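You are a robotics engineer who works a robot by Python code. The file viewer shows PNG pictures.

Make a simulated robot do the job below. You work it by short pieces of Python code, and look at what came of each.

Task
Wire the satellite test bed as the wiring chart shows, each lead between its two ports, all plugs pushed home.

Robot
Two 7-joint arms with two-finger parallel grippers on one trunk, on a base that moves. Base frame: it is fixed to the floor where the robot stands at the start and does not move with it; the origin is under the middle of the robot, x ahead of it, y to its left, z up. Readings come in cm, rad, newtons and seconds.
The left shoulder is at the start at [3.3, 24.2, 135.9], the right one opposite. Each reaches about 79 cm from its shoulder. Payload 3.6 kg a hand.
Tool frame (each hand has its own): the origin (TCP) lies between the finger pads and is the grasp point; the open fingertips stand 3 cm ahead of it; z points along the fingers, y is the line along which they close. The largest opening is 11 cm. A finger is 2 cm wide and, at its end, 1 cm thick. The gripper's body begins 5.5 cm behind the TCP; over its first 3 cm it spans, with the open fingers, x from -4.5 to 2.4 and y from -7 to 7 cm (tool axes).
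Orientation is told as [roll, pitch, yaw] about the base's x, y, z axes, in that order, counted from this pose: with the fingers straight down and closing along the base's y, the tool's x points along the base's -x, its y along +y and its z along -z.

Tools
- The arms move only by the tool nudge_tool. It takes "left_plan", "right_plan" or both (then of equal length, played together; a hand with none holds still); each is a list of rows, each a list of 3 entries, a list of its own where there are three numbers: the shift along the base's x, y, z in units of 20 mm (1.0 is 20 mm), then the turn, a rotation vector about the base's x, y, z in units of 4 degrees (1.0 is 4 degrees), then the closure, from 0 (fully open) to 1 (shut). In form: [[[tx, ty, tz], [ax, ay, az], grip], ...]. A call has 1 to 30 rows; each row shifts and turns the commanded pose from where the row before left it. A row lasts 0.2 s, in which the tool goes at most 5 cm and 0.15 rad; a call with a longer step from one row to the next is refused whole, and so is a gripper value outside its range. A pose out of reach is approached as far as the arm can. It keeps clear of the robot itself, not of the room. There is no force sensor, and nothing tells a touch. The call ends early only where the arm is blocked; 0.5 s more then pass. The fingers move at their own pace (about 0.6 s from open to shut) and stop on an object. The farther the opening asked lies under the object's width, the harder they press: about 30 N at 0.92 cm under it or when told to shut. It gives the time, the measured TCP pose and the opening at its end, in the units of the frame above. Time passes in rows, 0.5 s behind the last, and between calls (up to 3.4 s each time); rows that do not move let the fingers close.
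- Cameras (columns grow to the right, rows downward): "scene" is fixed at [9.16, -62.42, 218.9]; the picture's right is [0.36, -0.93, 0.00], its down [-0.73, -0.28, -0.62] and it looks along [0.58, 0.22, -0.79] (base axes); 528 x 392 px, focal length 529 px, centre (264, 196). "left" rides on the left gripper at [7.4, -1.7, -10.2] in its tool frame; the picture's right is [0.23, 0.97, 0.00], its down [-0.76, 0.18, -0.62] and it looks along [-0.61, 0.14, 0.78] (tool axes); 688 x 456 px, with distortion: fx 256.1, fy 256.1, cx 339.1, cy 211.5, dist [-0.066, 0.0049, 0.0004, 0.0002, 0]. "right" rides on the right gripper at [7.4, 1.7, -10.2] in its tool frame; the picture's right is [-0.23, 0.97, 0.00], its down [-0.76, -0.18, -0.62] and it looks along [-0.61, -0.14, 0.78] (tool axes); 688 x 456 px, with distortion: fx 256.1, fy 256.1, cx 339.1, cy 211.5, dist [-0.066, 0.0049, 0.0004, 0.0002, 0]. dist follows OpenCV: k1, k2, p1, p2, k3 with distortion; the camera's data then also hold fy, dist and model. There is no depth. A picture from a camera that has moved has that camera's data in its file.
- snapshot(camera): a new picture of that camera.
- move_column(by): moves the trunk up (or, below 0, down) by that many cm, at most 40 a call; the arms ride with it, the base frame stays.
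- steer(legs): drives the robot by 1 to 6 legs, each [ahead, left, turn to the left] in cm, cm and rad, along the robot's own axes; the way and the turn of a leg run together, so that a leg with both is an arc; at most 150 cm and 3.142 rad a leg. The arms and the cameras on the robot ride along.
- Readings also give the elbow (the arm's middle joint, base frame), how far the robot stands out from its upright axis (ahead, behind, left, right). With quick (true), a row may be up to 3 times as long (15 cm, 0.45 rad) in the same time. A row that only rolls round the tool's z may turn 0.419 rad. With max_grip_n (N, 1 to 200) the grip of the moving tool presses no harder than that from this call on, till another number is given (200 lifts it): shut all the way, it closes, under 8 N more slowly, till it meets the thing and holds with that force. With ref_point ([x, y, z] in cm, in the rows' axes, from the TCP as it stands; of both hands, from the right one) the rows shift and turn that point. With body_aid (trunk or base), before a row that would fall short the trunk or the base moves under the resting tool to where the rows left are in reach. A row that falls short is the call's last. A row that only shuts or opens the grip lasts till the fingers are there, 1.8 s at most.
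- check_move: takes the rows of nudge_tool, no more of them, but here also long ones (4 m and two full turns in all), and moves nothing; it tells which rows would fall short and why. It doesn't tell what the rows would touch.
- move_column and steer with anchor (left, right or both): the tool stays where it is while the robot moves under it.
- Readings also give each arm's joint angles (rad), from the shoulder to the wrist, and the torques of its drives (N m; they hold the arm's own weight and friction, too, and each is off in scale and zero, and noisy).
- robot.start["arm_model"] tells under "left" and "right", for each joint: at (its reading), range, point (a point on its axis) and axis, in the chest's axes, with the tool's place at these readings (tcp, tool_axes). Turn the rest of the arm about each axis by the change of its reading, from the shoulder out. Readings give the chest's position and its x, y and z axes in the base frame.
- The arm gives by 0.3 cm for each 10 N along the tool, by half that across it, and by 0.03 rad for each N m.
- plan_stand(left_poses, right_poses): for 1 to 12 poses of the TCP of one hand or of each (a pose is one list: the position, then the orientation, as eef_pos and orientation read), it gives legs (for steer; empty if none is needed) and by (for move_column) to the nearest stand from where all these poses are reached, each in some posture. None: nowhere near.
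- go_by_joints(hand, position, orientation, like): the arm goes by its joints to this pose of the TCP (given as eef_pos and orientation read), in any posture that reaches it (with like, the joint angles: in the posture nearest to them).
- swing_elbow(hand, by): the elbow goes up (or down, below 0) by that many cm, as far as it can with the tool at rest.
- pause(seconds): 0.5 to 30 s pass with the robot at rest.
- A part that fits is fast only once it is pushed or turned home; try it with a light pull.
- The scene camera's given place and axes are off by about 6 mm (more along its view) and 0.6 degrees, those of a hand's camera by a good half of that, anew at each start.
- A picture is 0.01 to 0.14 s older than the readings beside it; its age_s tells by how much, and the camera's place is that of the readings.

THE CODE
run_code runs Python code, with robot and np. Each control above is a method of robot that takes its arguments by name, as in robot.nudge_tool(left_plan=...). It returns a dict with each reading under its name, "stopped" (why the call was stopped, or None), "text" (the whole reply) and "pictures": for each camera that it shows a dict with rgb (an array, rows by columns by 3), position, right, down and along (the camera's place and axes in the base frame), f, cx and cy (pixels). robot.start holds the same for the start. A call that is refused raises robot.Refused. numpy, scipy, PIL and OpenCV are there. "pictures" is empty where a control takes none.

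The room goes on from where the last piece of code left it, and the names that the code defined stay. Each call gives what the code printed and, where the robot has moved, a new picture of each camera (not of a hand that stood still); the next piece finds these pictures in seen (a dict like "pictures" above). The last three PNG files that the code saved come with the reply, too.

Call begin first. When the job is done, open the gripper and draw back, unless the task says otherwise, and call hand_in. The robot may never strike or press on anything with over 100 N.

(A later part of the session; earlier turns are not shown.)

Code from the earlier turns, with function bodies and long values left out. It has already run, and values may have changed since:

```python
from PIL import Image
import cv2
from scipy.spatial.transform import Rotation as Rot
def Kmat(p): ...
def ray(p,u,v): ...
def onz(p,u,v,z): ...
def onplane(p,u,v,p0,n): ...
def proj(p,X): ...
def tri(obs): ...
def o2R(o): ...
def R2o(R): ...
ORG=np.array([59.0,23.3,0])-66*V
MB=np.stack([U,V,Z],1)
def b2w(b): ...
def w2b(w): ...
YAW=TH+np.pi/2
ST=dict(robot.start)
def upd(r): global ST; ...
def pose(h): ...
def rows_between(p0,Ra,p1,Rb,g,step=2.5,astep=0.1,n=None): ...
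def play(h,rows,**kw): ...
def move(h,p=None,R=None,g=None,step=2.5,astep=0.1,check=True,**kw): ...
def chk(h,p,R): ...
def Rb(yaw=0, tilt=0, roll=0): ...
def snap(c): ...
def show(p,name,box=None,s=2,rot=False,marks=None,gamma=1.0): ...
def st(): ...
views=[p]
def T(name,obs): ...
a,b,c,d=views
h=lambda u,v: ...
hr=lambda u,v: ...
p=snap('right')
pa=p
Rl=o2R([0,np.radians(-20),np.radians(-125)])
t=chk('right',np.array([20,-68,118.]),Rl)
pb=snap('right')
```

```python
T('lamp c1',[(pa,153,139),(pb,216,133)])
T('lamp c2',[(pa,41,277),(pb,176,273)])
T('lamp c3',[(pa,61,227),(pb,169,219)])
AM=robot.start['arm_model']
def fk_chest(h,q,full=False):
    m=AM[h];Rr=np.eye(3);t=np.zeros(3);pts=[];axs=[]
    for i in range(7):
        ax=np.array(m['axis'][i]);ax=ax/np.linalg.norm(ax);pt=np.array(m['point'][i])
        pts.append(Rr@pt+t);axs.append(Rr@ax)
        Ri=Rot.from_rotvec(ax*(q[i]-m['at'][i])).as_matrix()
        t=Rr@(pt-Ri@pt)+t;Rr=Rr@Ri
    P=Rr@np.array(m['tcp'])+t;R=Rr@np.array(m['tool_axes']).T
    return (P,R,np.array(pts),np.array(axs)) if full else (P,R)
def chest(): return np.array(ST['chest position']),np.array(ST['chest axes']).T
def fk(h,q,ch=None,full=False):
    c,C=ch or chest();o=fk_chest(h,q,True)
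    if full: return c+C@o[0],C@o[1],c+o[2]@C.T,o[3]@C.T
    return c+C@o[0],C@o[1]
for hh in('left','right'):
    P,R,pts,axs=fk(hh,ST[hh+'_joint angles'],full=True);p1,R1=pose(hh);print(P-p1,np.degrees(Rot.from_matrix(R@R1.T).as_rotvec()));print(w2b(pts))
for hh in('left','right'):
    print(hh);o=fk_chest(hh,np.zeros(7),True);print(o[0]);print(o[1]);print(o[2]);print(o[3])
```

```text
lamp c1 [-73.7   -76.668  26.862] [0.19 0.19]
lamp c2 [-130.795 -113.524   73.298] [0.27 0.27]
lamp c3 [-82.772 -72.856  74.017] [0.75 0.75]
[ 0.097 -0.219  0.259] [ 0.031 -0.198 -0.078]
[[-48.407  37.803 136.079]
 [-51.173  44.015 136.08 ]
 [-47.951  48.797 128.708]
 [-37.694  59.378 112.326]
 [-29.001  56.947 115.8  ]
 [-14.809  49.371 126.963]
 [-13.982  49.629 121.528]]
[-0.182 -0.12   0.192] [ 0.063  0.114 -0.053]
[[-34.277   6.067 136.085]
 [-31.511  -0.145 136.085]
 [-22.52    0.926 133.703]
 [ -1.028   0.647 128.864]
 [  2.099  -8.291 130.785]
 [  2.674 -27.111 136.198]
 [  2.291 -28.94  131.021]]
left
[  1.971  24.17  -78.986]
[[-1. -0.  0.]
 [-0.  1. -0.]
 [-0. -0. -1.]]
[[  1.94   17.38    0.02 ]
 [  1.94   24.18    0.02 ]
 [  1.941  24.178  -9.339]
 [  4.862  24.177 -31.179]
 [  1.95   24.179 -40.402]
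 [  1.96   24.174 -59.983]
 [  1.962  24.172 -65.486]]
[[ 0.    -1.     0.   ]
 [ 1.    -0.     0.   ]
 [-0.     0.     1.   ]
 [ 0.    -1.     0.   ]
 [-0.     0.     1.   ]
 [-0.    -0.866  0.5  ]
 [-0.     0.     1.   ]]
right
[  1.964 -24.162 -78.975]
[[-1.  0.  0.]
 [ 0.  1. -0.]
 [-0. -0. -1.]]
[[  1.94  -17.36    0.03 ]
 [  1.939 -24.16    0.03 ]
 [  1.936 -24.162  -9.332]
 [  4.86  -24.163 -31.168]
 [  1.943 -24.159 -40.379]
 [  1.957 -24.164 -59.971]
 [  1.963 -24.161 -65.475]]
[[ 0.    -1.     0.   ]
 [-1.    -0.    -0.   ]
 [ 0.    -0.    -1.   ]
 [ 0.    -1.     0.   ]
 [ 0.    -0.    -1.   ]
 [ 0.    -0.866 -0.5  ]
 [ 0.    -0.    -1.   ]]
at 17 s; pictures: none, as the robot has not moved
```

```python
def safemove(h,p,R,**kw):
    t=chk(h,p,R)
    if 'every row' not in t:
        print('NOT moved:',t);return None
    return move(h,p,R,**kw)
Rt=o2R([0,np.radians(-35),0])
safemove('left',np.array([42,20,108.]),Rt)
safemove('right',np.array([35,-50,112.]),o2R([0,np.radians(-30),np.radians(-50)]))
safemove('right',np.array([42,-24,110.]),Rt)
st()
def drive_to(b,hd=0,**kw):
    # straight leg, then turn; b in bench frame, hd in degrees from facing the panel
    x,y,th=ST['robot x, y, heading'];d=b2w([b[0],b[1],0])[:2]-[x,y]
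    a=d@[np.cos(th),np.sin(th)];l=d@[-np.sin(th),np.cos(th)]
    legs=[]
    if np.hypot(a,l)>0.3: legs.append([float(a),float(l),0.])
    dt=(YAW+np.radians(hd)-th+np.pi)%(2*np.pi)-np.pi
    if abs(dt)>0.01: legs.append([0.,0.,float(dt)])
    if legs: return upd(robot.steer(legs=legs,**kw))
drive_to([-44,-28],-66.17);st()
```

```text
left B [-13.988  56.039 107.97 ] ori [ -0.2 -35.2  -0.1] open 10.99 q [0.276, 0.456, -0.459, 2.271, 0.944, -2.126, 1.368] elbow [-47.76   59.437 108.85 ]
right B [  3.761  15.855 110.   ] ori [  0.1 -34.8  -0.3] open 10.99 q [0.171, -0.098, 0.045, 2.311, 0.778, -2.313, 0.749] elbow [-26.001   5.329 105.41 ]
base B [-44.701  20.188   0.   ] hd -66.17188733853924 chest [-43.204  21.226 135.96 ] [0.9993, 0.0, -0.0373] out [44.6, 27.0, 43.9, 31.1] [-47.3, 29.0] t 25.3
left B [-13.166   8.143 107.99 ] ori [ -0.2 -35.2  -0.2] open 10.99 q [0.276, 0.456, -0.459, 2.271, 0.944, -2.128, 1.368] elbow [-46.872  11.296 108.89 ]
right B [  4.51  -32.294 110.   ] ori [ -0.1 -34.9  -0.4] open 10.99 q [0.171, -0.096, 0.045, 2.309, 0.778, -2.309, 0.749] elbow [-25.592 -42.795 105.46 ]
base B [-43.8   -27.542   0.   ] hd -66.22918311805232 chest [-42.352 -26.712 135.94 ] [0.9993, -0.0029, -0.0376] out [44.7, 28.1, 44.0, 31.0] [-47.3, 29.0] t 29.2
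at 29 s; pictures: scene, right, left
```

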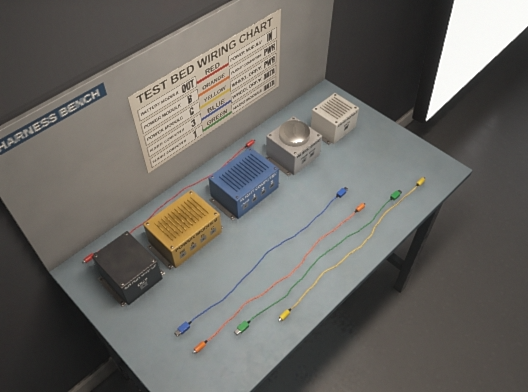

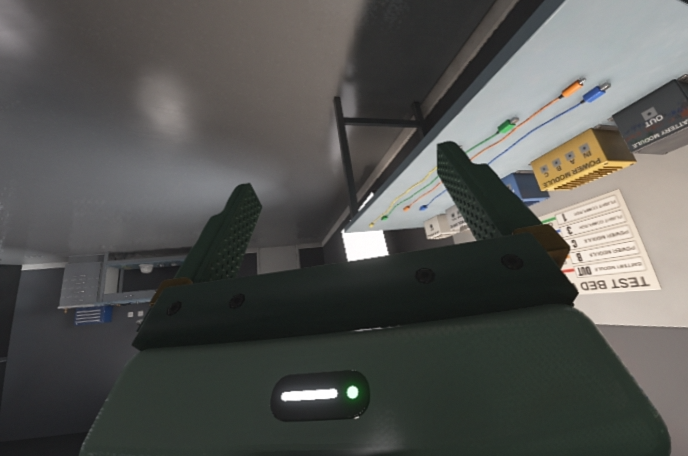

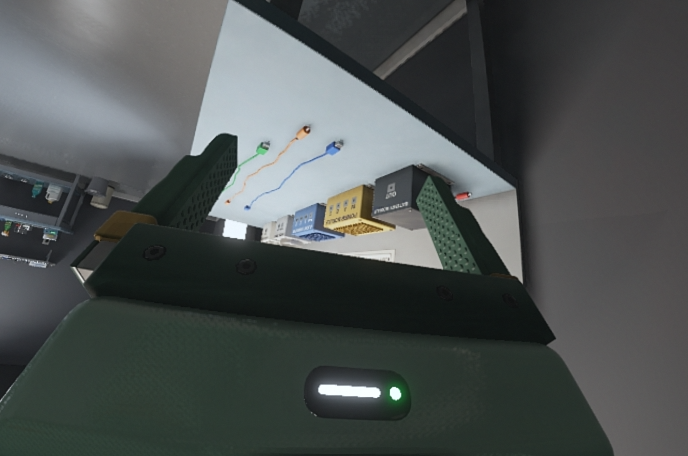

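```python
drive_to([-20,-52],-66.2)
drive_to([50,-62],0);st()
```

```text
left B [ 30.566 -20.353 108.06 ] ori [ -0.2 -35.1  65.7] open 10.99 q [0.276, 0.456, -0.459, 2.271, 0.944, -2.126, 1.368] elbow [ 13.755 -49.862 108.7  ]
right B [ 74.601 -20.571 109.91 ] ori [ -0.1 -34.9  65.5] open 10.99 q [0.171, -0.096, 0.045, 2.309, 0.778, -2.309, 0.749] elbow [ 71.913 -52.298 105.65 ]
base B [ 49.859 -62.434   0.   ] hd -0.3390366780076545 chest [ 50.423 -61.045 136.04 ] [0.4104, 0.9111, -0.0373] out [44.6, 31.6, 43.9, 31.0] [-47.3, 29.0] t 41.2
at 41 s; pictures: scene, right, left
```

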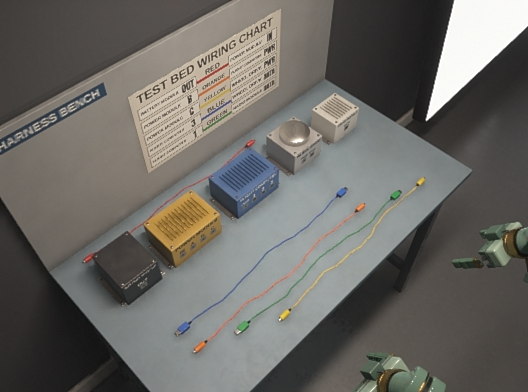

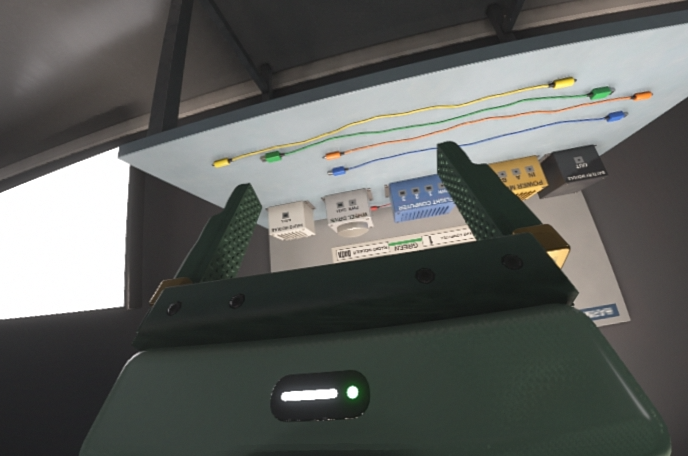

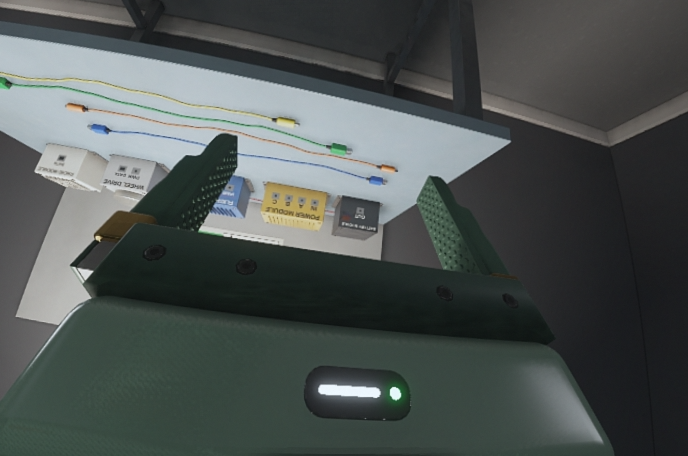

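```python
for k in range(3):
    upd(robot.move_column(by=-7,anchor='both'))
    c,C=chest();x=ST['robot x, y, heading']
    print(w2b(c)-w2b([x[0],x[1],0]),'pitch',np.degrees(np.arcsin(-C[2,0])),ST['stands out'],ST['trunk travel left (down, up)'])
st()
```

```text
[  0.467   1.434 135.53 ] pitch 2.252304165656102 [44.7, 31.6, 43.8, 31.0] [-46.7, 29.6]
[  0.479   1.407 135.54 ] pitch 2.2351022437956822 [44.6, 31.6, 43.8, 31.0] [-46.7, 29.6]
[  0.468   1.555 135.23 ] pitch 2.321113899933092 [44.7, 31.6, 43.7, 31.0] [-46.6, 29.7]
left B [ 30.519 -20.199 108.01 ] ori [ -0.2 -35.2  65.5] open 10.99 q [0.29, 0.449, -0.45, 2.286, 0.976, -2.171, 1.389] elbow [ 13.95  -49.097 108.01 ]
right B [ 74.645 -20.497 109.95 ] ori [  0.1 -34.9  65.4] open 10.99 q [0.192, -0.119, 0.058, 2.323, 0.796, -2.36, 0.757] elbow [ 71.025 -51.533 105.09 ]
base B [ 49.859 -62.434   0.   ] hd -0.45362823703381927 chest [ 50.327 -60.879 135.23 ] [0.4113, 0.9106, -0.0405] out [44.7, 31.6, 43.7, 31.0] [-46.6, 29.7] t 42.8
at 43 s; pictures: scene
```

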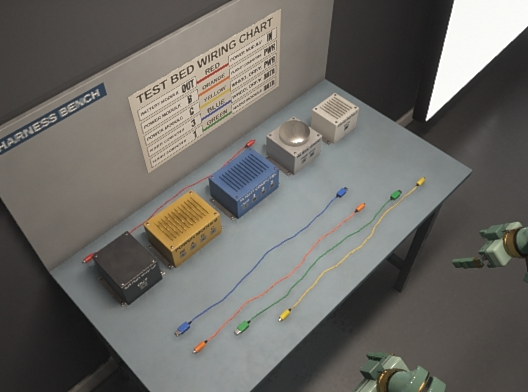

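```python
for k in range(2):
    r=upd(robot.move_column(by=-7));
    if k==0: print(r['text'])
    c,C=chest();x=ST['robot x, y, heading']
    print(w2b(c)-w2b([x[0],x[1],0]),'pitch',np.degrees(np.arcsin(-C[2,0])),ST['stands out'],ST['trunk travel left (down, up)'])
st()
```

```text
time: 44.2
left_eef_pos: [51.79, -68.07, 100.99]
left_orientation: [-0.004, -0.615, 1.144]
left_opening: 10.99
left_joint angles: [0.19, 0.199, -0.271, 2.332, 0.857, -2.257, 1.152]
left_joint torques: [8.09, 0.85, 0.17, 6.85, -0.1, 0.13, -0.08]
left_elbow: [30.22, -92.43, 98.12]
right_eef_pos: [91.99, -86.16, 102.93]
right_orientation: [0.003, -0.612, 1.14]
right_opening: 10.99
right_joint angles: [0.195, -0.082, 0.037, 2.37, 0.848, -2.395, 0.822]
right_joint torques: [6.98, 0.37, -0.43, 4.48, 0.16, 0.23, 0.06]
right_elbow: [77.22, -113.16, 97.91]
trunk travel left (down, up): [-39.6, 36.7]
robot x, y, heading: [52.31, -114.31, 1.144]
stands out: [44.6, 31.6, 35.6, 31.1]
chest position: [53.83, -112.02, 128.2]
chest axes: [[0.4105, 0.9088, -0.0749], [-0.9113, 0.4117, 0.0], [0.0308, 0.0683, 0.9972]]
[  0.457   2.71  128.2  ] pitch 4.295476565636731 [44.6, 31.6, 35.6, 31.1] [-39.6, 36.7]
[  0.567   4.357 121.32 ] pitch 7.134559148729642 [44.6, 31.6, 35.1, 31.0] [-32.6, 43.7]
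left B [ 30.544 -20.33   94.1  ] ori [ -0.2 -35.2  65.5] open 10.99 q [0.192, 0.182, -0.262, 2.391, 0.853, -2.288, 1.155] elbow [ 21.486 -50.755  90.73 ]
right B [ 74.617 -20.63   96.   ] ori [  0.2 -35.   65.4] open 10.99 q [0.199, -0.094, 0.037, 2.431, 0.864, -2.428, 0.833] elbow [ 71.486 -50.747  90.47 ]
base B [ 49.859 -62.434   0.   ] hd -0.45362823703381927 chest [ 50.426 -58.077 121.32 ] [0.4085, 0.9043, -0.1242] out [44.6, 31.6, 35.1, 31.0] [-32.6, 43.7] t 45.6
at 46 s; pictures: scene, right, left
```

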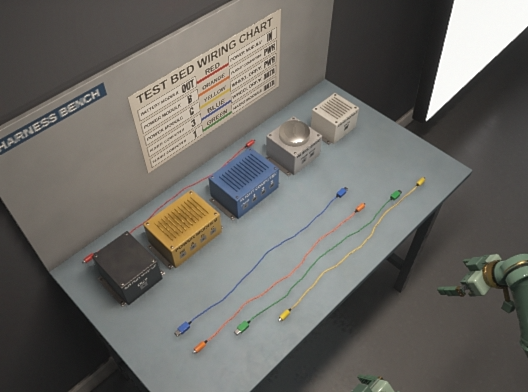

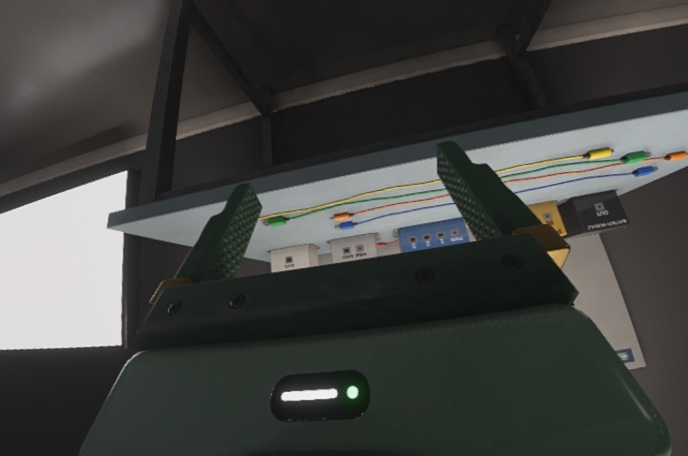

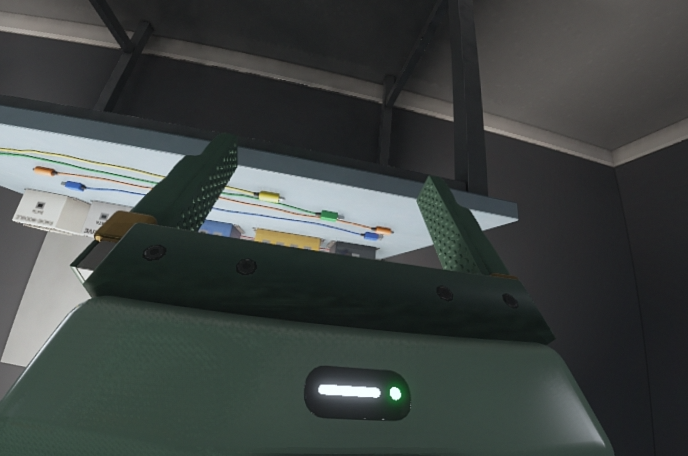

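```python
upd(robot.move_column(by=7))
for b,R in [([88,-30,108],Rb(80,25)),([85,-30,104],Rb(100,20)),([80,-28,104],Rb(120,10))]:
    print(chk('right',b2w(b),R))
```

```text
every row is in reach
every row is in reach
every row is in reach
at 47 s; pictures: scene, right, left
```

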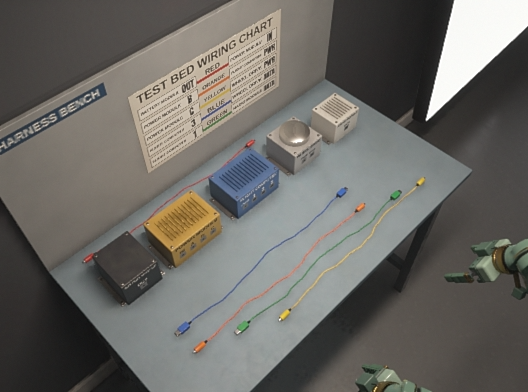

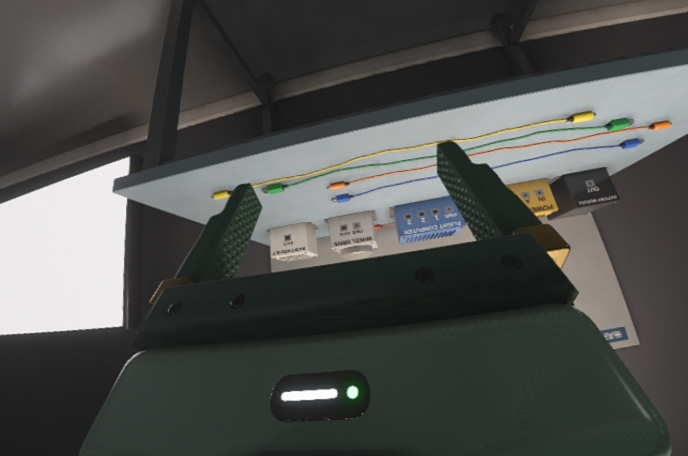

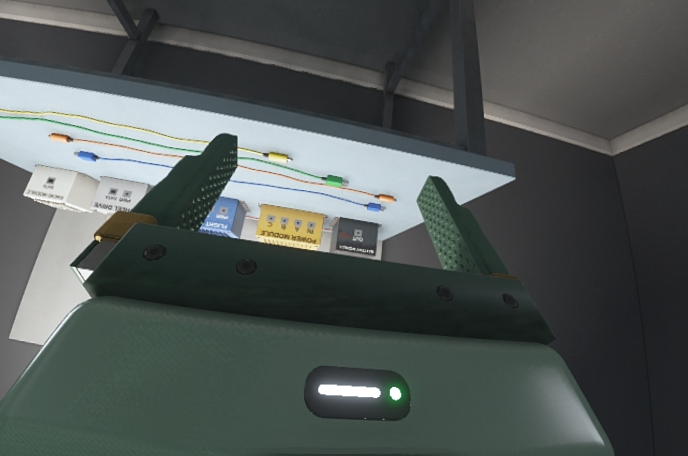

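```python
safemove('right',b2w([88,-30,106]),Rb(100,20))
p1=snap('right');st()
safemove('right',b2w([84,-38,106]),Rb(115,25))
p2=snap('right');st()
show(p1,'a',s=1.5,gamma=0.6,rot=True);show(p2,'b',s=1.5,gamma=0.6,rot=True)
```

```text
left B [ 30.717 -20.275 100.97 ] ori [ -0.3 -35.6  65.5] open 10.99 q [0.188, 0.195, -0.269, 2.332, 0.845, -2.244, 1.143] elbow [ 20.949 -51.443  98.09 ]
right B [ 87.865 -30.079 106.22 ] ori [  0.2 -20.3 166.2] open 10.99 q [0.091, 1.086, 0.18, 2.087, 2.471, -2.377, -0.332] elbow [102.567 -54.938 113.79 ]
base B [ 49.859 -62.434   0.   ] hd -0.45362823703381927 chest [ 50.355 -59.663 128.2  ] [0.4105, 0.9087, -0.0757] out [44.7, 31.6, 35.5, 59.5] [-39.6, 36.7] t 51.0
left B [ 30.698 -20.306 100.93 ] ori [ -0.3 -35.6  65.5] open 10.99 q [0.188, 0.195, -0.269, 2.334, 0.845, -2.246, 1.143] elbow [ 20.923 -51.334  97.68 ]
right B [ 84.054 -38.113 106.13 ] ori [  -0.1  -24.8 -179.3] open 10.99 q [-0.286, 1.108, 0.433, 2.34, 2.545, -2.281, -0.513] elbow [103.027 -60.174 115.05 ]
base B [ 49.859 -62.434   0.   ] hd -0.45362823703381927 chest [ 50.341 -59.68  128.15 ] [0.4104, 0.9087, -0.0758] out [44.6, 31.6, 35.5, 60.3] [-39.6, 36.7] t 52.2
at 52 s; pictures: scene, right, a.png, b.png
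```

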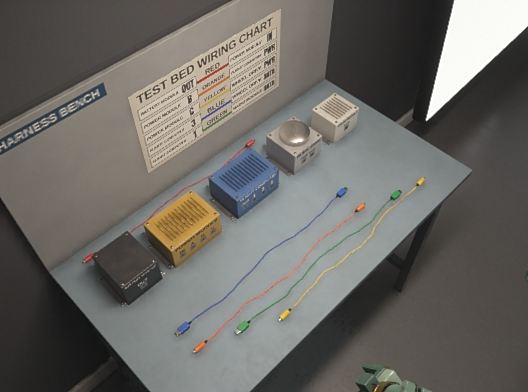

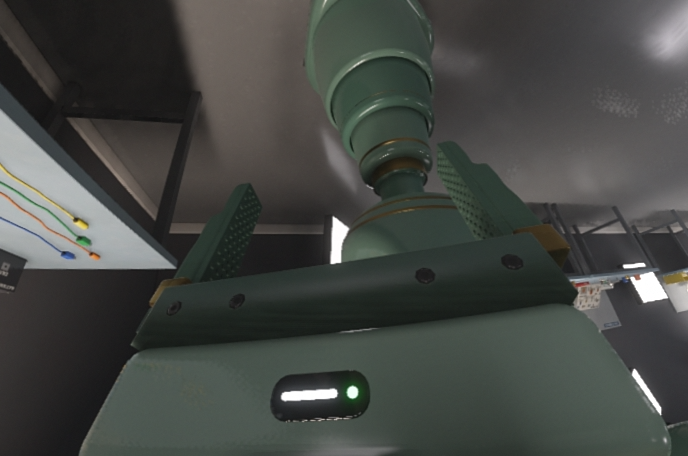

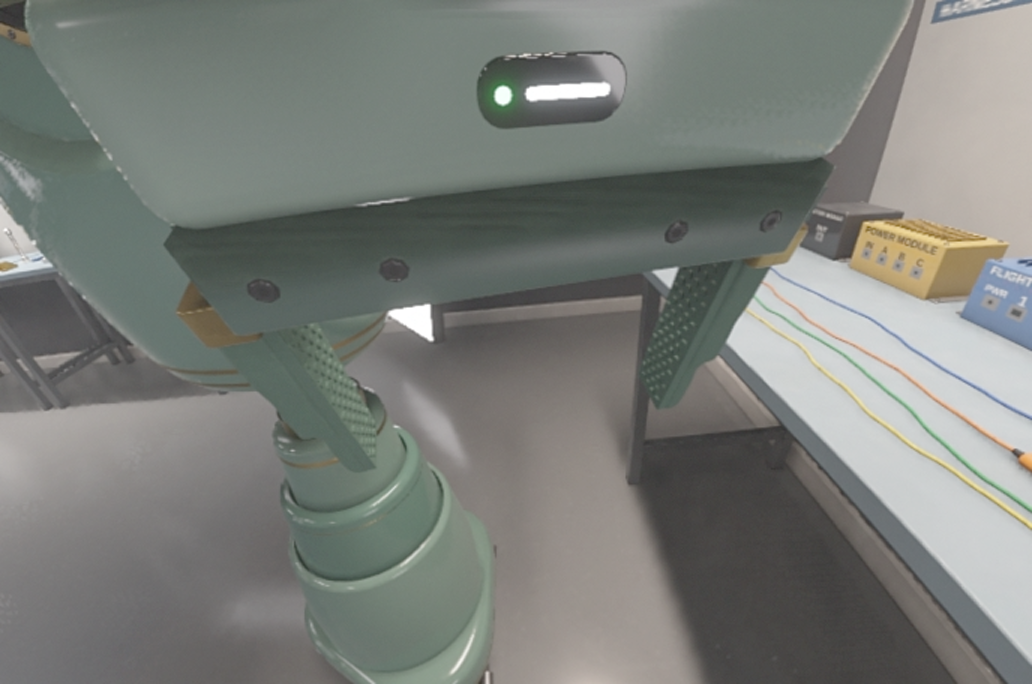

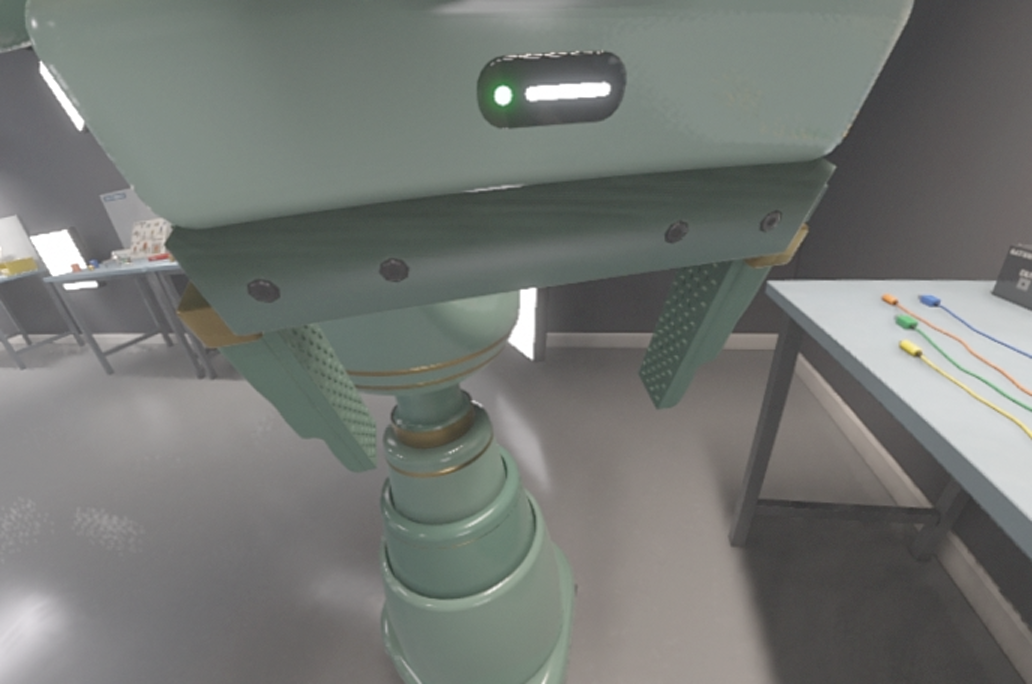

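```python
x=ST['robot x, y, heading'];ax0=np.array([x[0],x[1],0])
def sil(p,u,v):
    u,v=687-((u+.5)/1.5-.5),455-((v+.5)/1.5-.5)
    o,d=ray(p,u,v);t=-((o-ax0)[:2]@d[:2])/(d[:2]@d[:2]);X=o+t*d
    return np.round([np.linalg.norm((X-ax0)[:2]),X[2]],1)
for uv in [(520,295),(512,335),(490,365),(460,385),(470,398),(490,425),(518,470),(540,510),(570,570),(577,590)]: print(sil(p2,*uv))
for uv in [(385,320),(365,352),(385,405),(415,445),(450,485),(490,540)]: print(sil(p1,*uv))
```

```text
[15.  97.1]
[13.3 91.2]
[ 9.6 86.5]
[ 4.6 83.7]
[ 5.8 81.1]
[ 8.2 75.7]
[11.7 65.8]
[14.8 56.3]
[19.7 40.5]
[21.  34.5]
[12.8 90.6]
[ 8.6 86. ]
[ 8.9 75.5]
[11.6 65.4]
[15.7 53.4]
[21.1 34.4]
at 52 s; pictures: none, as the robot has not moved
```

```python
safemove('right',b2w([86,-26,106]),Rb(70,22))
safemove('right',b2w([72,-18,105]),Rb(0,35))
safemove('left',b2w([28,-18,105]),Rb(0,35))
st()
drive_to([50,-26],0);st()
```

```text
left B [ 27.84  -17.944 105.08 ] ori [  0.  -34.4  66. ] open 10.99 q [0.326, 0.101, -0.112, 2.306, 1.065, -2.534, 1.176] elbow [ 23.239 -47.194  98.99 ]
right B [ 72.13 -18.07 105.15] ori [ -0.1 -34.5  66.2] open 10.99 q [0.543, 0.63, -0.548, 2.295, 1.255, -2.236, 1.597] elbow [ 91.718 -44.093 105.8  ]
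base B [ 49.859 -62.434   0.   ] hd -0.45362823703381927 chest [ 50.431 -59.662 128.24 ] [0.4105, 0.9087, -0.0753] out [47.1, 31.6, 32.2, 48.8] [-39.6, 36.7] t 58.4
left B [ 27.781  18.503 104.97 ] ori [  0.2 -34.4  66. ] open 10.99 q [0.326, 0.101, -0.113, 2.304, 1.063, -2.531, 1.176] elbow [ 23.332 -10.843  98.66 ]
right B [ 72.127  18.325 105.05 ] ori [ -0.1 -34.5  66.2] open 10.99 q [0.543, 0.63, -0.548, 2.293, 1.255, -2.236, 1.597] elbow [ 92.001  -7.899 106.29 ]
base B [ 50.535 -26.262   0.   ] hd -0.45362823703381927 chest [ 50.445 -23.281 128.26 ] [0.4119, 0.908, -0.0763] out [47.2, 32.2, 32.3, 48.8] [-39.6, 36.7] t 62.6
at 63 s; pictures: scene, right, left
```

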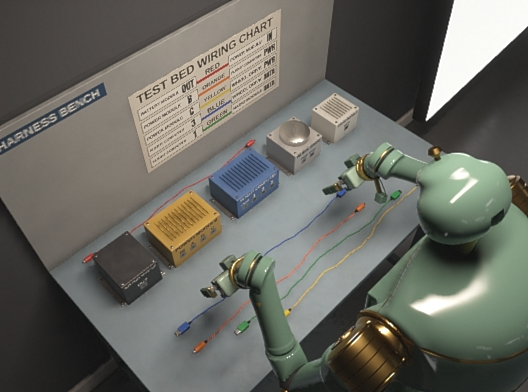

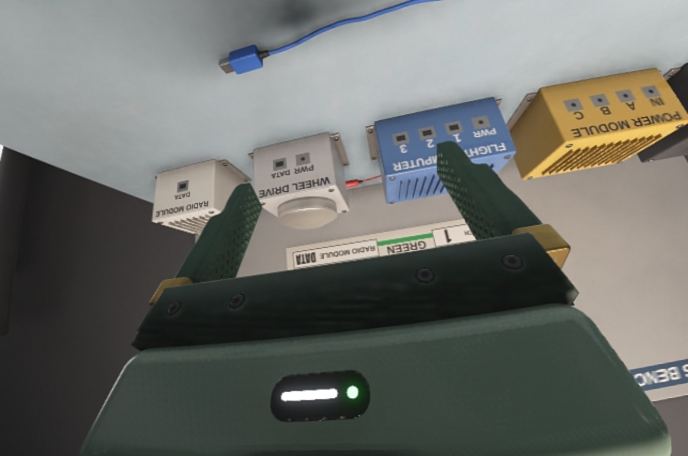

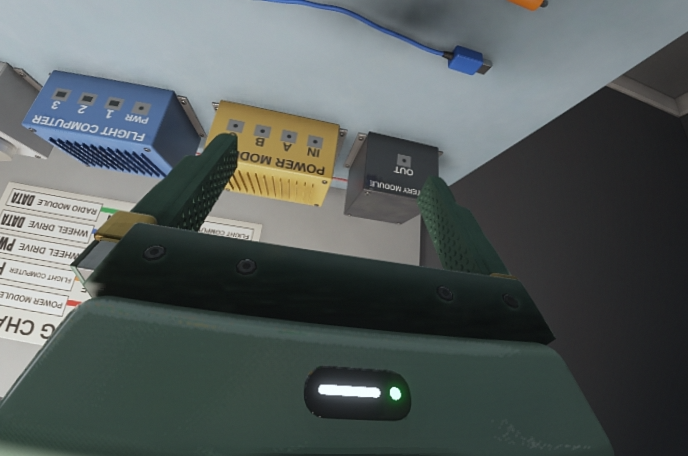

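```python
views=[snap('left'),snap('right')]
safemove('right',b2w([62,34,116]),Rb(0,75));st()
p=snap('right');views.append(p)
show(p,'a',box=(80,0,640,280),s=3,rot=True)
```

```text
left B [ 27.976  18.36  105.07 ] ori [  0.1 -34.5  65.9] open 10.99 q [0.325, 0.103, -0.115, 2.302, 1.061, -2.527, 1.175] elbow [ 23.332 -10.843  98.66 ]
right B [ 61.958  33.961 116.1  ] ori [ -0.4 -75.1  66.5] open 10.99 q [0.881, 0.375, -0.857, 1.894, 0.291, -1.532, 1.395] elbow [ 84.233   0.968 108.95 ]
base B [ 50.534 -26.284   0.   ] hd -0.45362823703381927 chest [ 50.361 -23.362 128.23 ] [0.4119, 0.9081, -0.0754] out [63.4, 32.2, 32.3, 40.6] [-39.6, 36.7] t 64.8
at 65 s; pictures: scene, right, a.png
```

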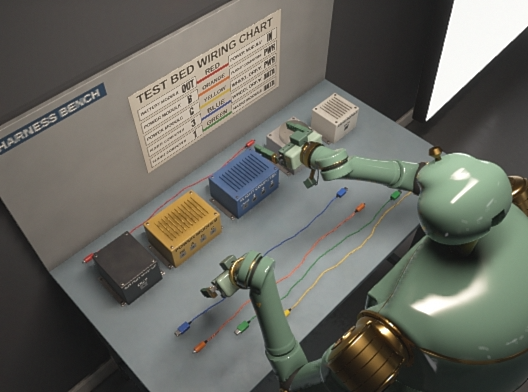

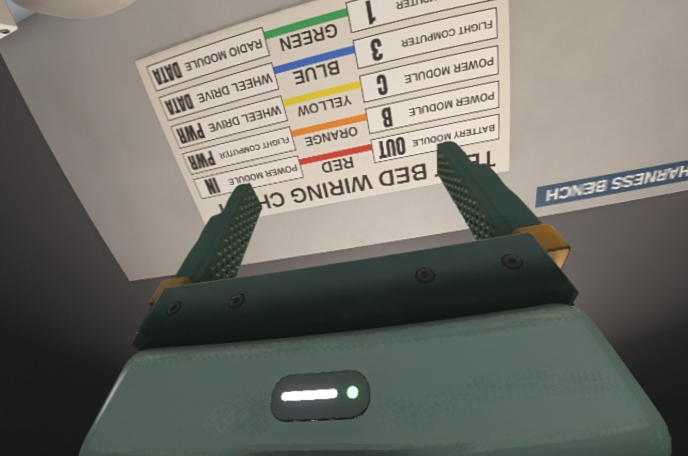

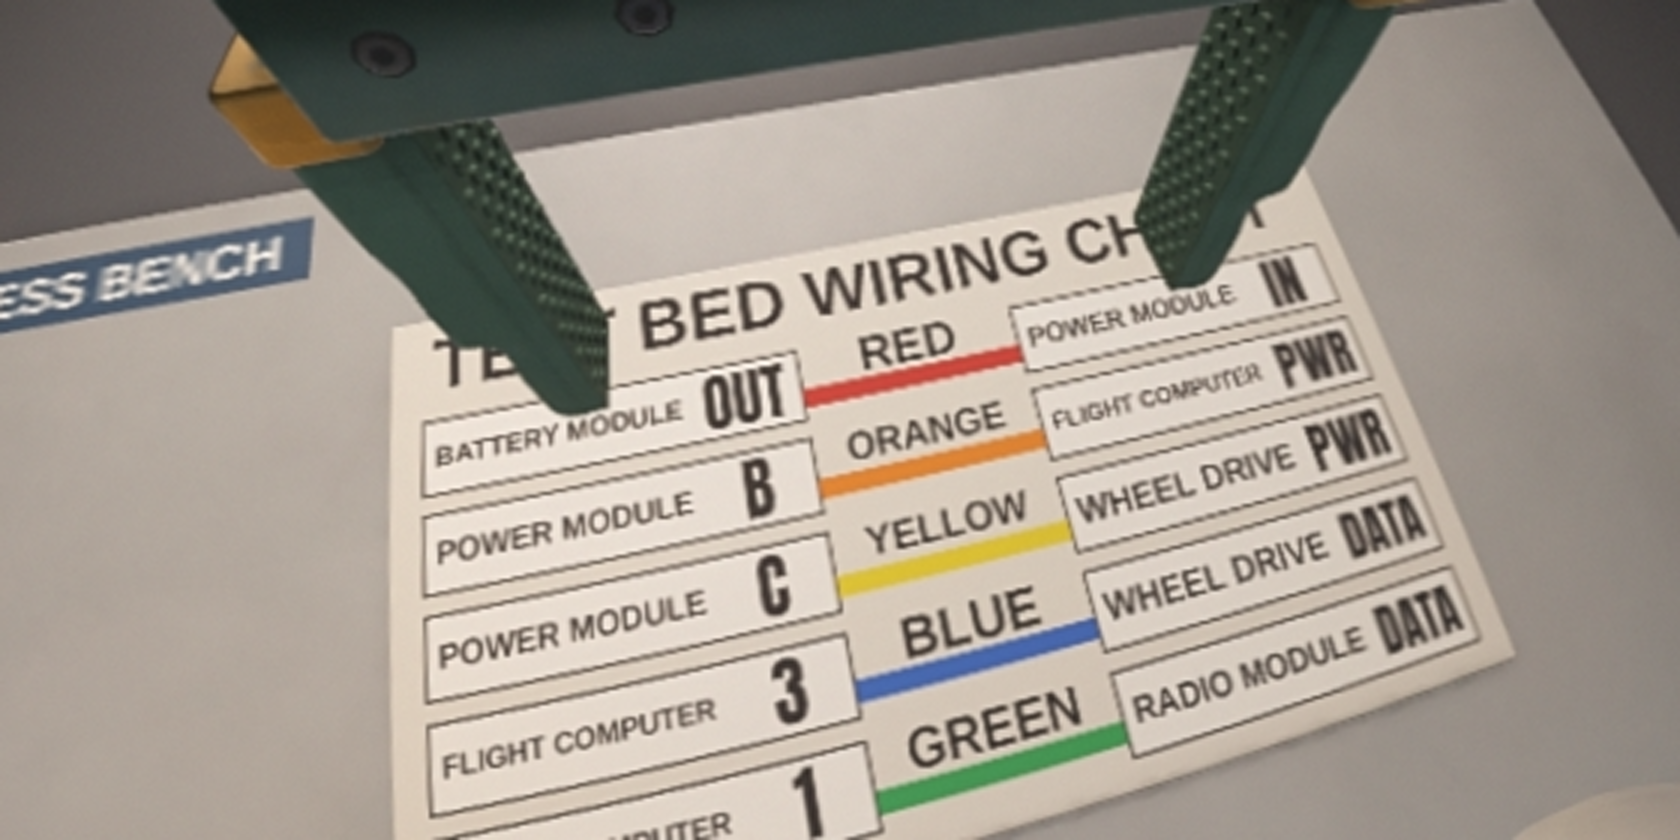

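```python
safemove('right',b2w([63,26,104]),Rb(0,40))
safemove('right',b2w([62,32,93]),Rb(0,40));st()
p=snap('right');views.append(p);show(p,'a',box=(140,0,540,260),s=4,rot=True)
safemove('right',b2w([80,28,98]),Rb(0,40))
safemove('right',b2w([84,32,93]),Rb(0,40));st()
p=snap('right');views.append(p);show(p,'b',box=(140,0,540,260),s=4,rot=True)
```

```text
left B [ 27.971  18.369 105.08 ] ori [  0.1 -34.5  65.9] open 10.99 q [0.328, 0.101, -0.113, 2.304, 1.065, -2.534, 1.176] elbow [ 23.267 -10.796  98.71 ]
right B [62.149 32.13  92.91 ] ori [ -0.1 -39.9  66.1] open 10.99 q [0.724, 0.281, -0.859, 1.499, 0.588, -1.487, 1.258] elbow [ 81.167  -1.513 104.8  ]
base B [ 50.534 -26.284   0.   ] hd -0.45362823703381927 chest [ 50.352 -23.366 128.35 ] [0.4119, 0.9081, -0.0759] out [61.1, 32.2, 32.2, 38.3] [-39.6, 36.7] t 68.3
left B [ 27.989  18.355 105.09 ] ori [  0.1 -34.5  65.9] open 10.99 q [0.328, 0.099, -0.112, 2.306, 1.066, -2.538, 1.178] elbow [ 23.267 -10.796  98.71 ]
right B [84.013 32.024 92.84 ] ori [  0.1 -39.8  66.1] open 10.99 q [0.627, 0.745, -0.679, 1.538, 0.869, -1.145, 0.857] elbow [ 94.491  -7.173 108.6  ]
base B [ 50.534 -26.284   0.   ] hd -0.45362823703381927 chest [ 50.365 -23.371 128.32 ] [0.4119, 0.9081, -0.076] out [61.2, 32.2, 32.1, 51.8] [-39.6, 36.7] t 71.6
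at 72 s; pictures: scene, right, a.png, b.png
```

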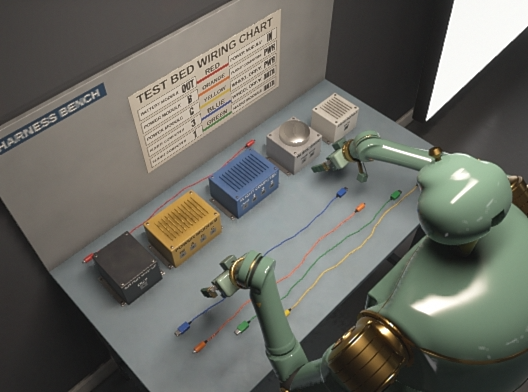

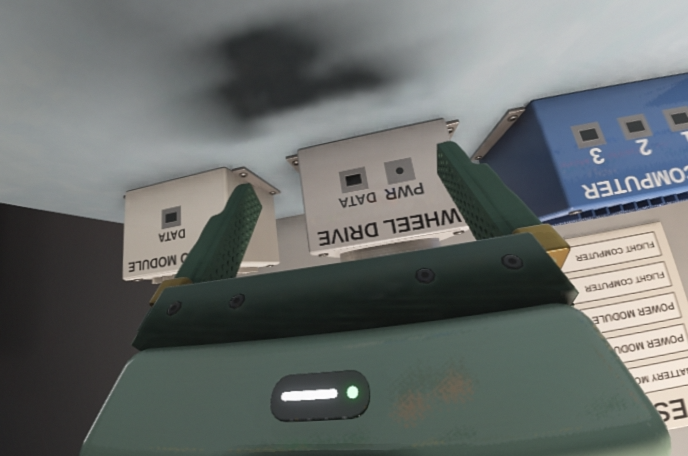

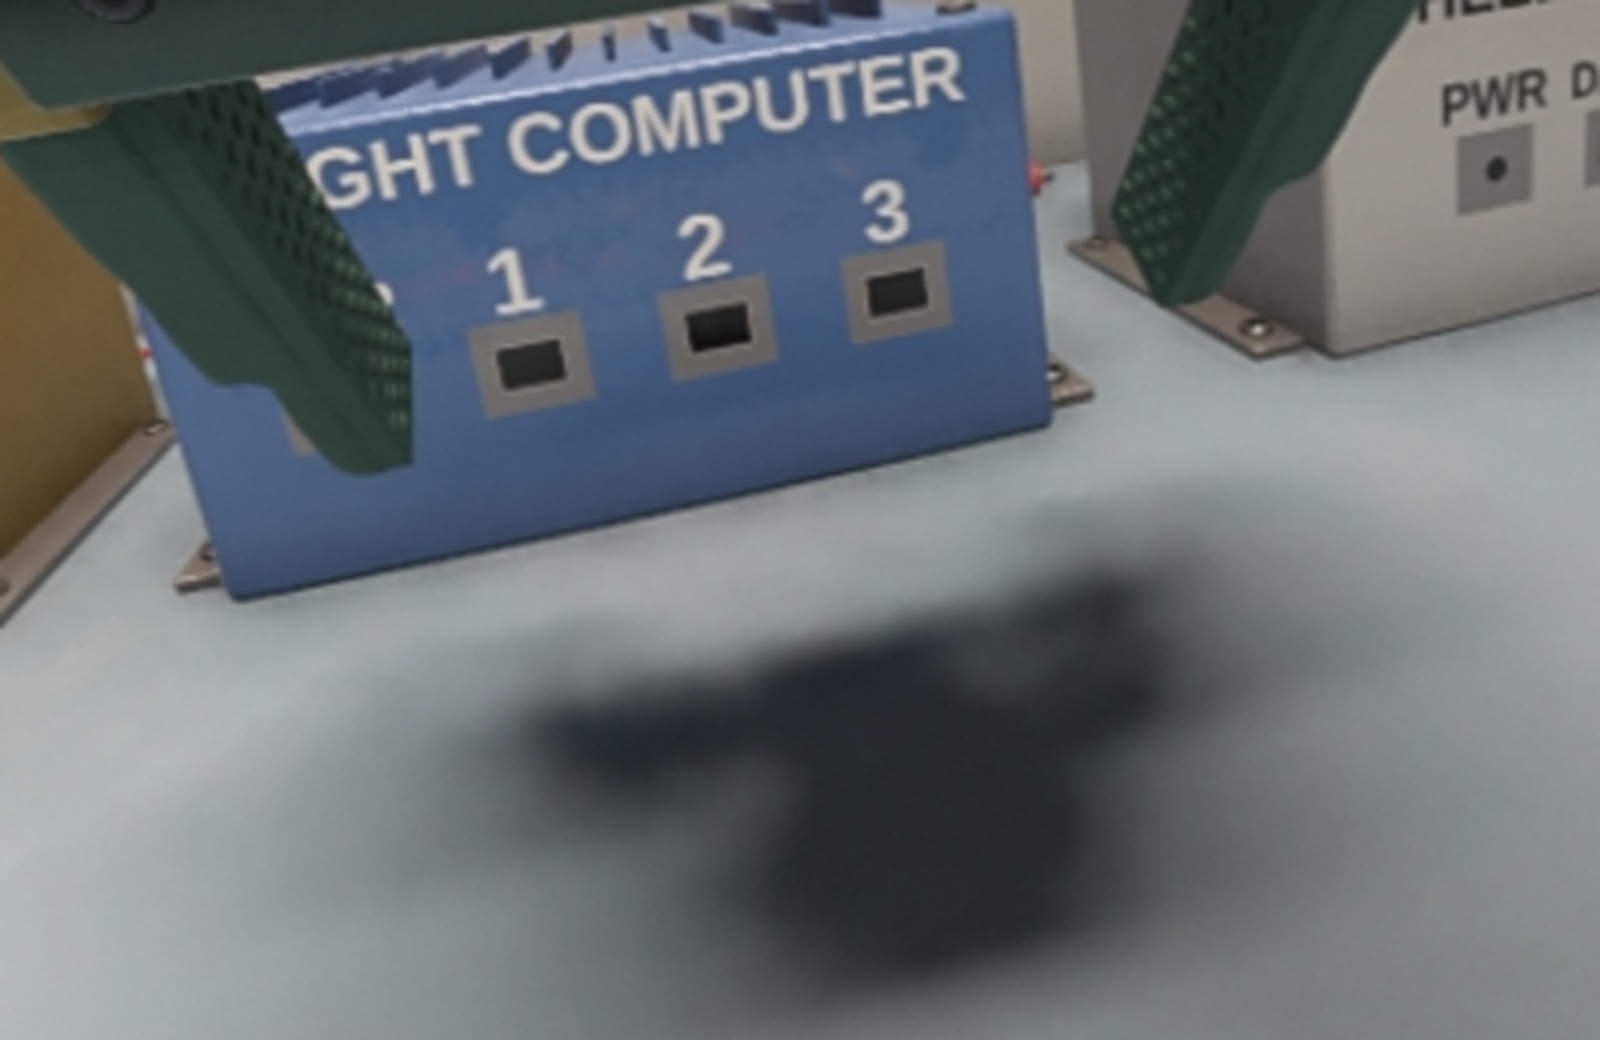

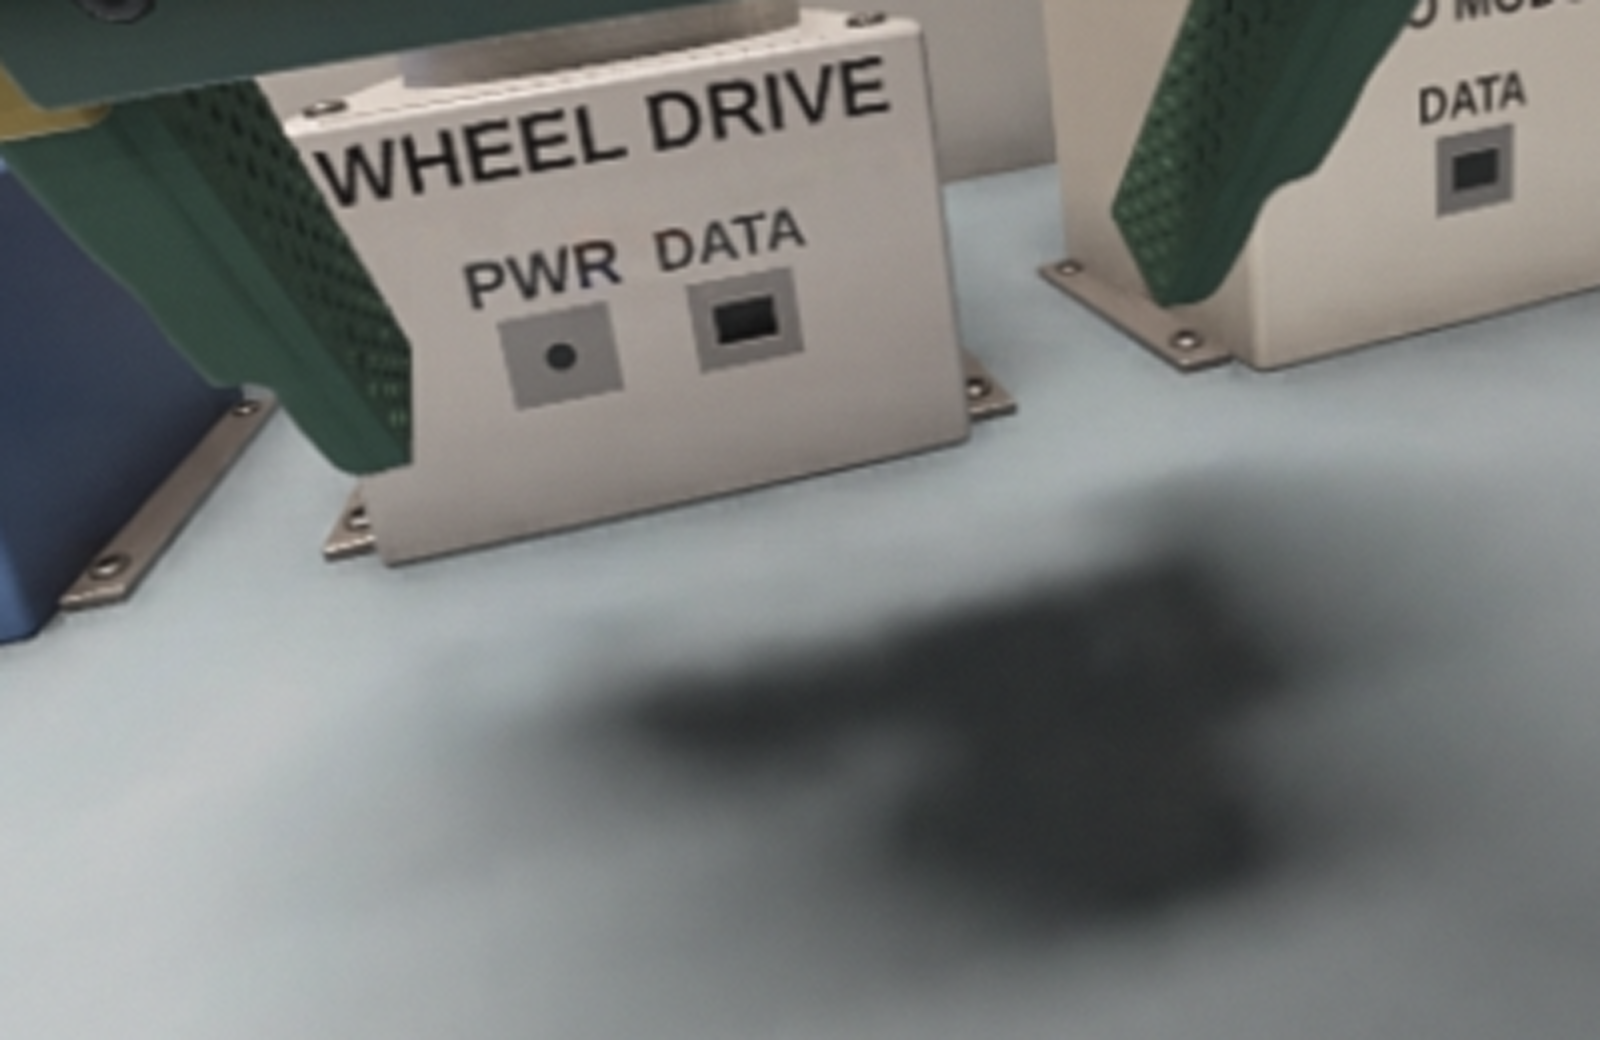

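```python
def tour(h,lst):
    for b,R in lst:
        if safemove(h,b2w(b),Rb(*R)) is not None:
            views.append(snap(h))
            print(h,b,R,np.round(ST[h+'_joint angles'],2),w2b(ST[h+'_elbow']))
tour('right',[([86,27,97],(-25,40,0)),([96,27,97],(0,35,0)),([92,25,98],(30,40,0)),([76,25,96],(50,35,0)),([70,24,99],(25,50,20)),([66,26,99],(0,45,-20)),([58,26,97],(-25,35,0)),([56,28,95],(10,22,0)),([54,27,95],(35,40,0)),([68,22,104],(0,55,0)),([78,18,104],(0,35,0))])
tour('left',[([30,26,97],(0,40,0)),([17,29,94],(0,35,0)),([22,25,97],(-35,40,0)),([30,24,99],(-25,50,-20)),([36,26,99],(0,45,20)),([38,31,93],(0,38,0)),([36,26,97],(28,35,0)),([42,25,96],(-50,35,0)),([46,28,95],(-10,22,0)),([56,30,94],(-10,40,0)),([40,20,104],(0,55,0)),([26,18,104],(0,35,0))])
st()
```

```text
right [86, 27, 97] (-25, 40, 0) [ 0.51  0.74 -0.54  1.83  0.78 -1.69  1.52] [ 94.685  -9.353 107.4  ]
right [96, 27, 97] (0, 35, 0) [ 0.5   1.04 -0.49  1.6   1.23 -1.16  0.62] [100.678 -12.366 113.72 ]
right [92, 25, 98] (30, 40, 0) [ 0.43  1.11 -0.45  1.62  1.66 -1.02 -0.11] [102.085 -14.345 115.02 ]
right [76, 25, 96] (50, 35, 0) [ 0.64  0.85 -0.68  1.7   1.56 -1.28 -0.02] [ 96.904  -8.069 110.71 ]
right [70, 24, 99] (25, 50, 20) [ 0.41  0.78 -0.54  1.95  1.19 -0.99  0.62] [ 95.26  -11.899 106.82 ]
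right [66, 26, 99] (0, 45, -20) [ 0.57  0.3  -0.78  1.88  0.46 -1.98  1.23] [ 82.051  -5.367 102.27 ]
right [58, 26, 97] (-25, 35, 0) [ 0.55 -0.12 -0.59  1.6   0.38 -2.13  1.65] [ 69.696  -5.57  101.99 ]
right [56, 28, 95] (10, 22, 0) [ 0.68 -0.01 -0.58  1.46  0.83 -1.99  1.07] [ 72.476  -1.956 103.89 ]
right [54, 27, 95] (35, 40, 0) [ 0.58  0.2  -0.69  1.66  0.81 -1.45  0.55] [ 78.639  -4.883 101.93 ]
right [68, 22, 104] (0, 55, 0) [ 0.28  0.3  -0.44  2.24  0.43 -1.72  1.06] [ 82.592 -12.876  99.27 ]
right [78, 18, 104] (0, 35, 0) [ 0.27  0.35 -0.07  2.29  1.14 -2.3   1.12] [ 85.39  -13.185 100.   ]
left [30, 26, 97] (0, 40, 0) [ 0.35  0.27 -0.33  1.94  0.63 -1.74  0.95] [ 18.862 -10.294  99.91 ]
left [17, 29, 94] (0, 35, 0) [ 0.39  0.49 -0.18  1.68  0.86 -1.53  0.67] [ 12.129  -9.898 102.43 ]
left [22, 25, 97] (-35, 40, 0) [ 0.32  0.66 -0.2   1.83  1.33 -1.44  0.13] [  7.663 -11.963 104.59 ]
left [30, 24, 99] (-25, 50, -20) [ 0.25  0.48 -0.17  1.95  1.24 -1.33  0.45] [ 11.942 -13.288 101.2  ]
left [36, 26, 99] (0, 45, 20) [ 0.42  0.1  -0.56  1.88  0.24 -1.9   0.95] [24.713 -8.389 99.53 ]
left [38, 31, 93] (0, 38, 0) [ 0.51  0.07 -0.46  1.56  0.42 -1.58  0.94] [ 25.401  -5.927 100.8  ]
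left [36, 26, 97] (28, 35, 0) [ 0.41 -0.18 -0.3   1.74  0.18 -2.03  1.36] [ 32.745  -8.481 100.38 ]
left [42, 25, 96] (-50, 35, 0) [ 0.51  0.22 -0.45  1.75  1.14 -1.74  0.23] [ 20.905  -5.761 101.21 ]
left [46, 28, 95] (-10, 22, 0) [ 0.63 -0.11 -0.48  1.47  0.7  -2.    1.01] [ 31.262  -2.715 103.42 ]
left [56, 30, 94] (-10, 40, 0) [ 0.68 -0.17 -0.75  1.27  0.32 -1.48  1.07] [ 33.671  -2.3   104.11 ]
left [40, 20, 104] (0, 55, 0) [ 0.28  0.14 -0.61  2.22  0.26 -1.83  1.15] [ 23.937 -12.84   98.14 ]
left [26, 18, 104] (0, 35, 0) [ 0.27  0.11 -0.03  2.31  1.02 -2.42  1.03] [ 22.744 -12.473  98.45 ]
left B [ 25.743  17.891 103.97 ] ori [  0.  -35.   65.7] open 10.99 q [0.271, 0.113, -0.033, 2.313, 1.018, -2.423, 1.033] elbow [ 22.744 -12.473  98.45 ]
right B [ 77.904  17.986 103.81 ] ori [  0.1 -35.1  66.1] open 10.99 q [0.274, 0.353, -0.073, 2.292, 1.143, -2.297, 1.126] elbow [ 85.059 -13.179 100.11 ]
base B [ 50.534 -26.284   0.   ] hd -0.45362823703381927 chest [ 50.327 -23.508 128.24 ] [0.4119, 0.9081, -0.0753] out [46.9, 32.2, 32.7, 41.1] [-39.6, 36.7] t 112.2
at 112 s; pictures: scene, right, left
```

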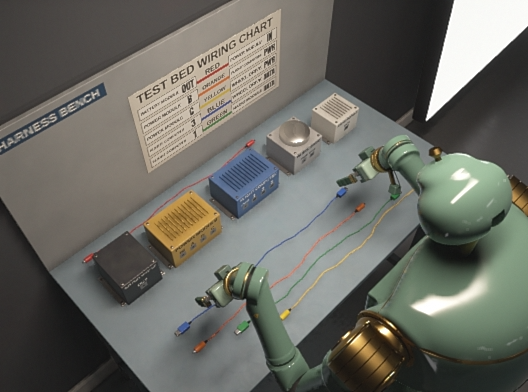

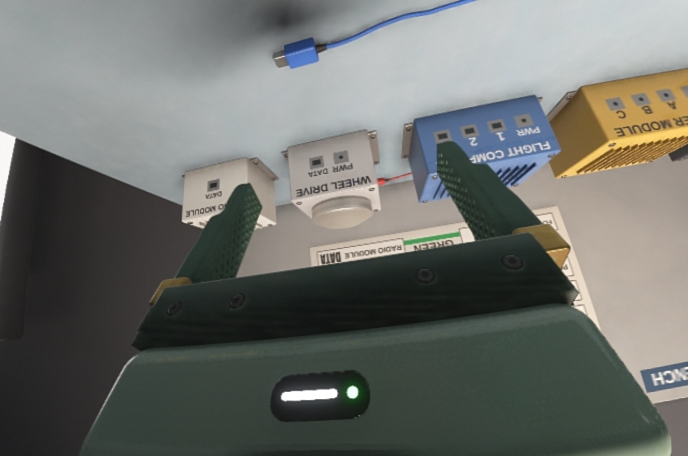

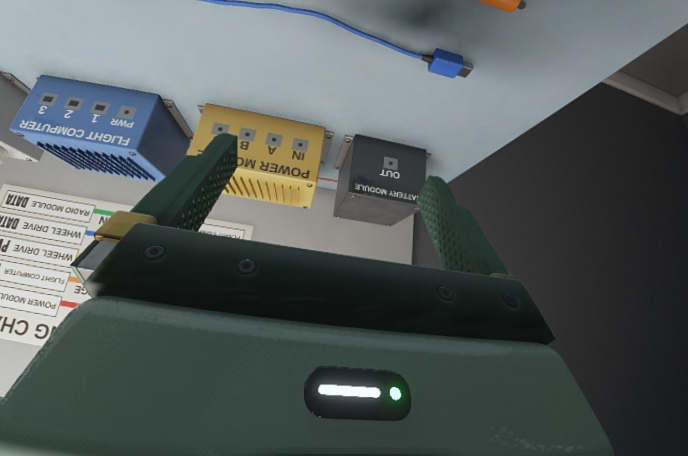

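```python
def rect(p,u0,u1,z0,z1,Vp=39.0,res=20):
    us=np.arange(u0,u1,1/res);zs=np.arange(z1,z0,-1/res)
    uu,zz=np.meshgrid(us,zs);X=ORG+np.stack([uu,np.full_like(uu,Vp),zz],-1).reshape(-1,3)@MB.T
    return remap(p,X,uu.shape)
def fproj(p,X):
    X=np.atleast_2d(X)-p['position'];c=np.stack([X@p['right'],X@p['down'],X@p['along']],1)
    z=np.maximum(c[:,2],1e-3);x=c[:,0]/z;y=c[:,1]/z;r2=x*x+y*y
    k=p.get('dist',np.zeros(5));f=1+k[0]*r2+k[1]*r2*r2
    xd=x*f+2*k[2]*x*y+k[3]*(r2+2*x*x);yd=y*f+k[2]*(r2+2*y*y)+2*k[3]*x*y
    uv=np.stack([p['f']*xd+p['cx'],p.get('fy',p['f'])*yd+p['cy']],1)
    uv[(c[:,2]<0.5)|(r2>5)]=-1000
    return uv
def remap(p,X,shape):
    uv=fproj(p,X).astype(np.float32)
    return cv2.remap(p['rgb'],uv[:,0].reshape(shape),uv[:,1].reshape(shape),cv2.INTER_CUBIC)
ims=[rect(v,5,115,84,96,res=12) for v in views]
Image.fromarray(np.vstack(ims[:14])).save('a.png');Image.fromarray(np.vstack(ims[14:])).save('b.png')
print(len(views))
```

```text
28
at 112 s; pictures: none, as the robot has not moved
```

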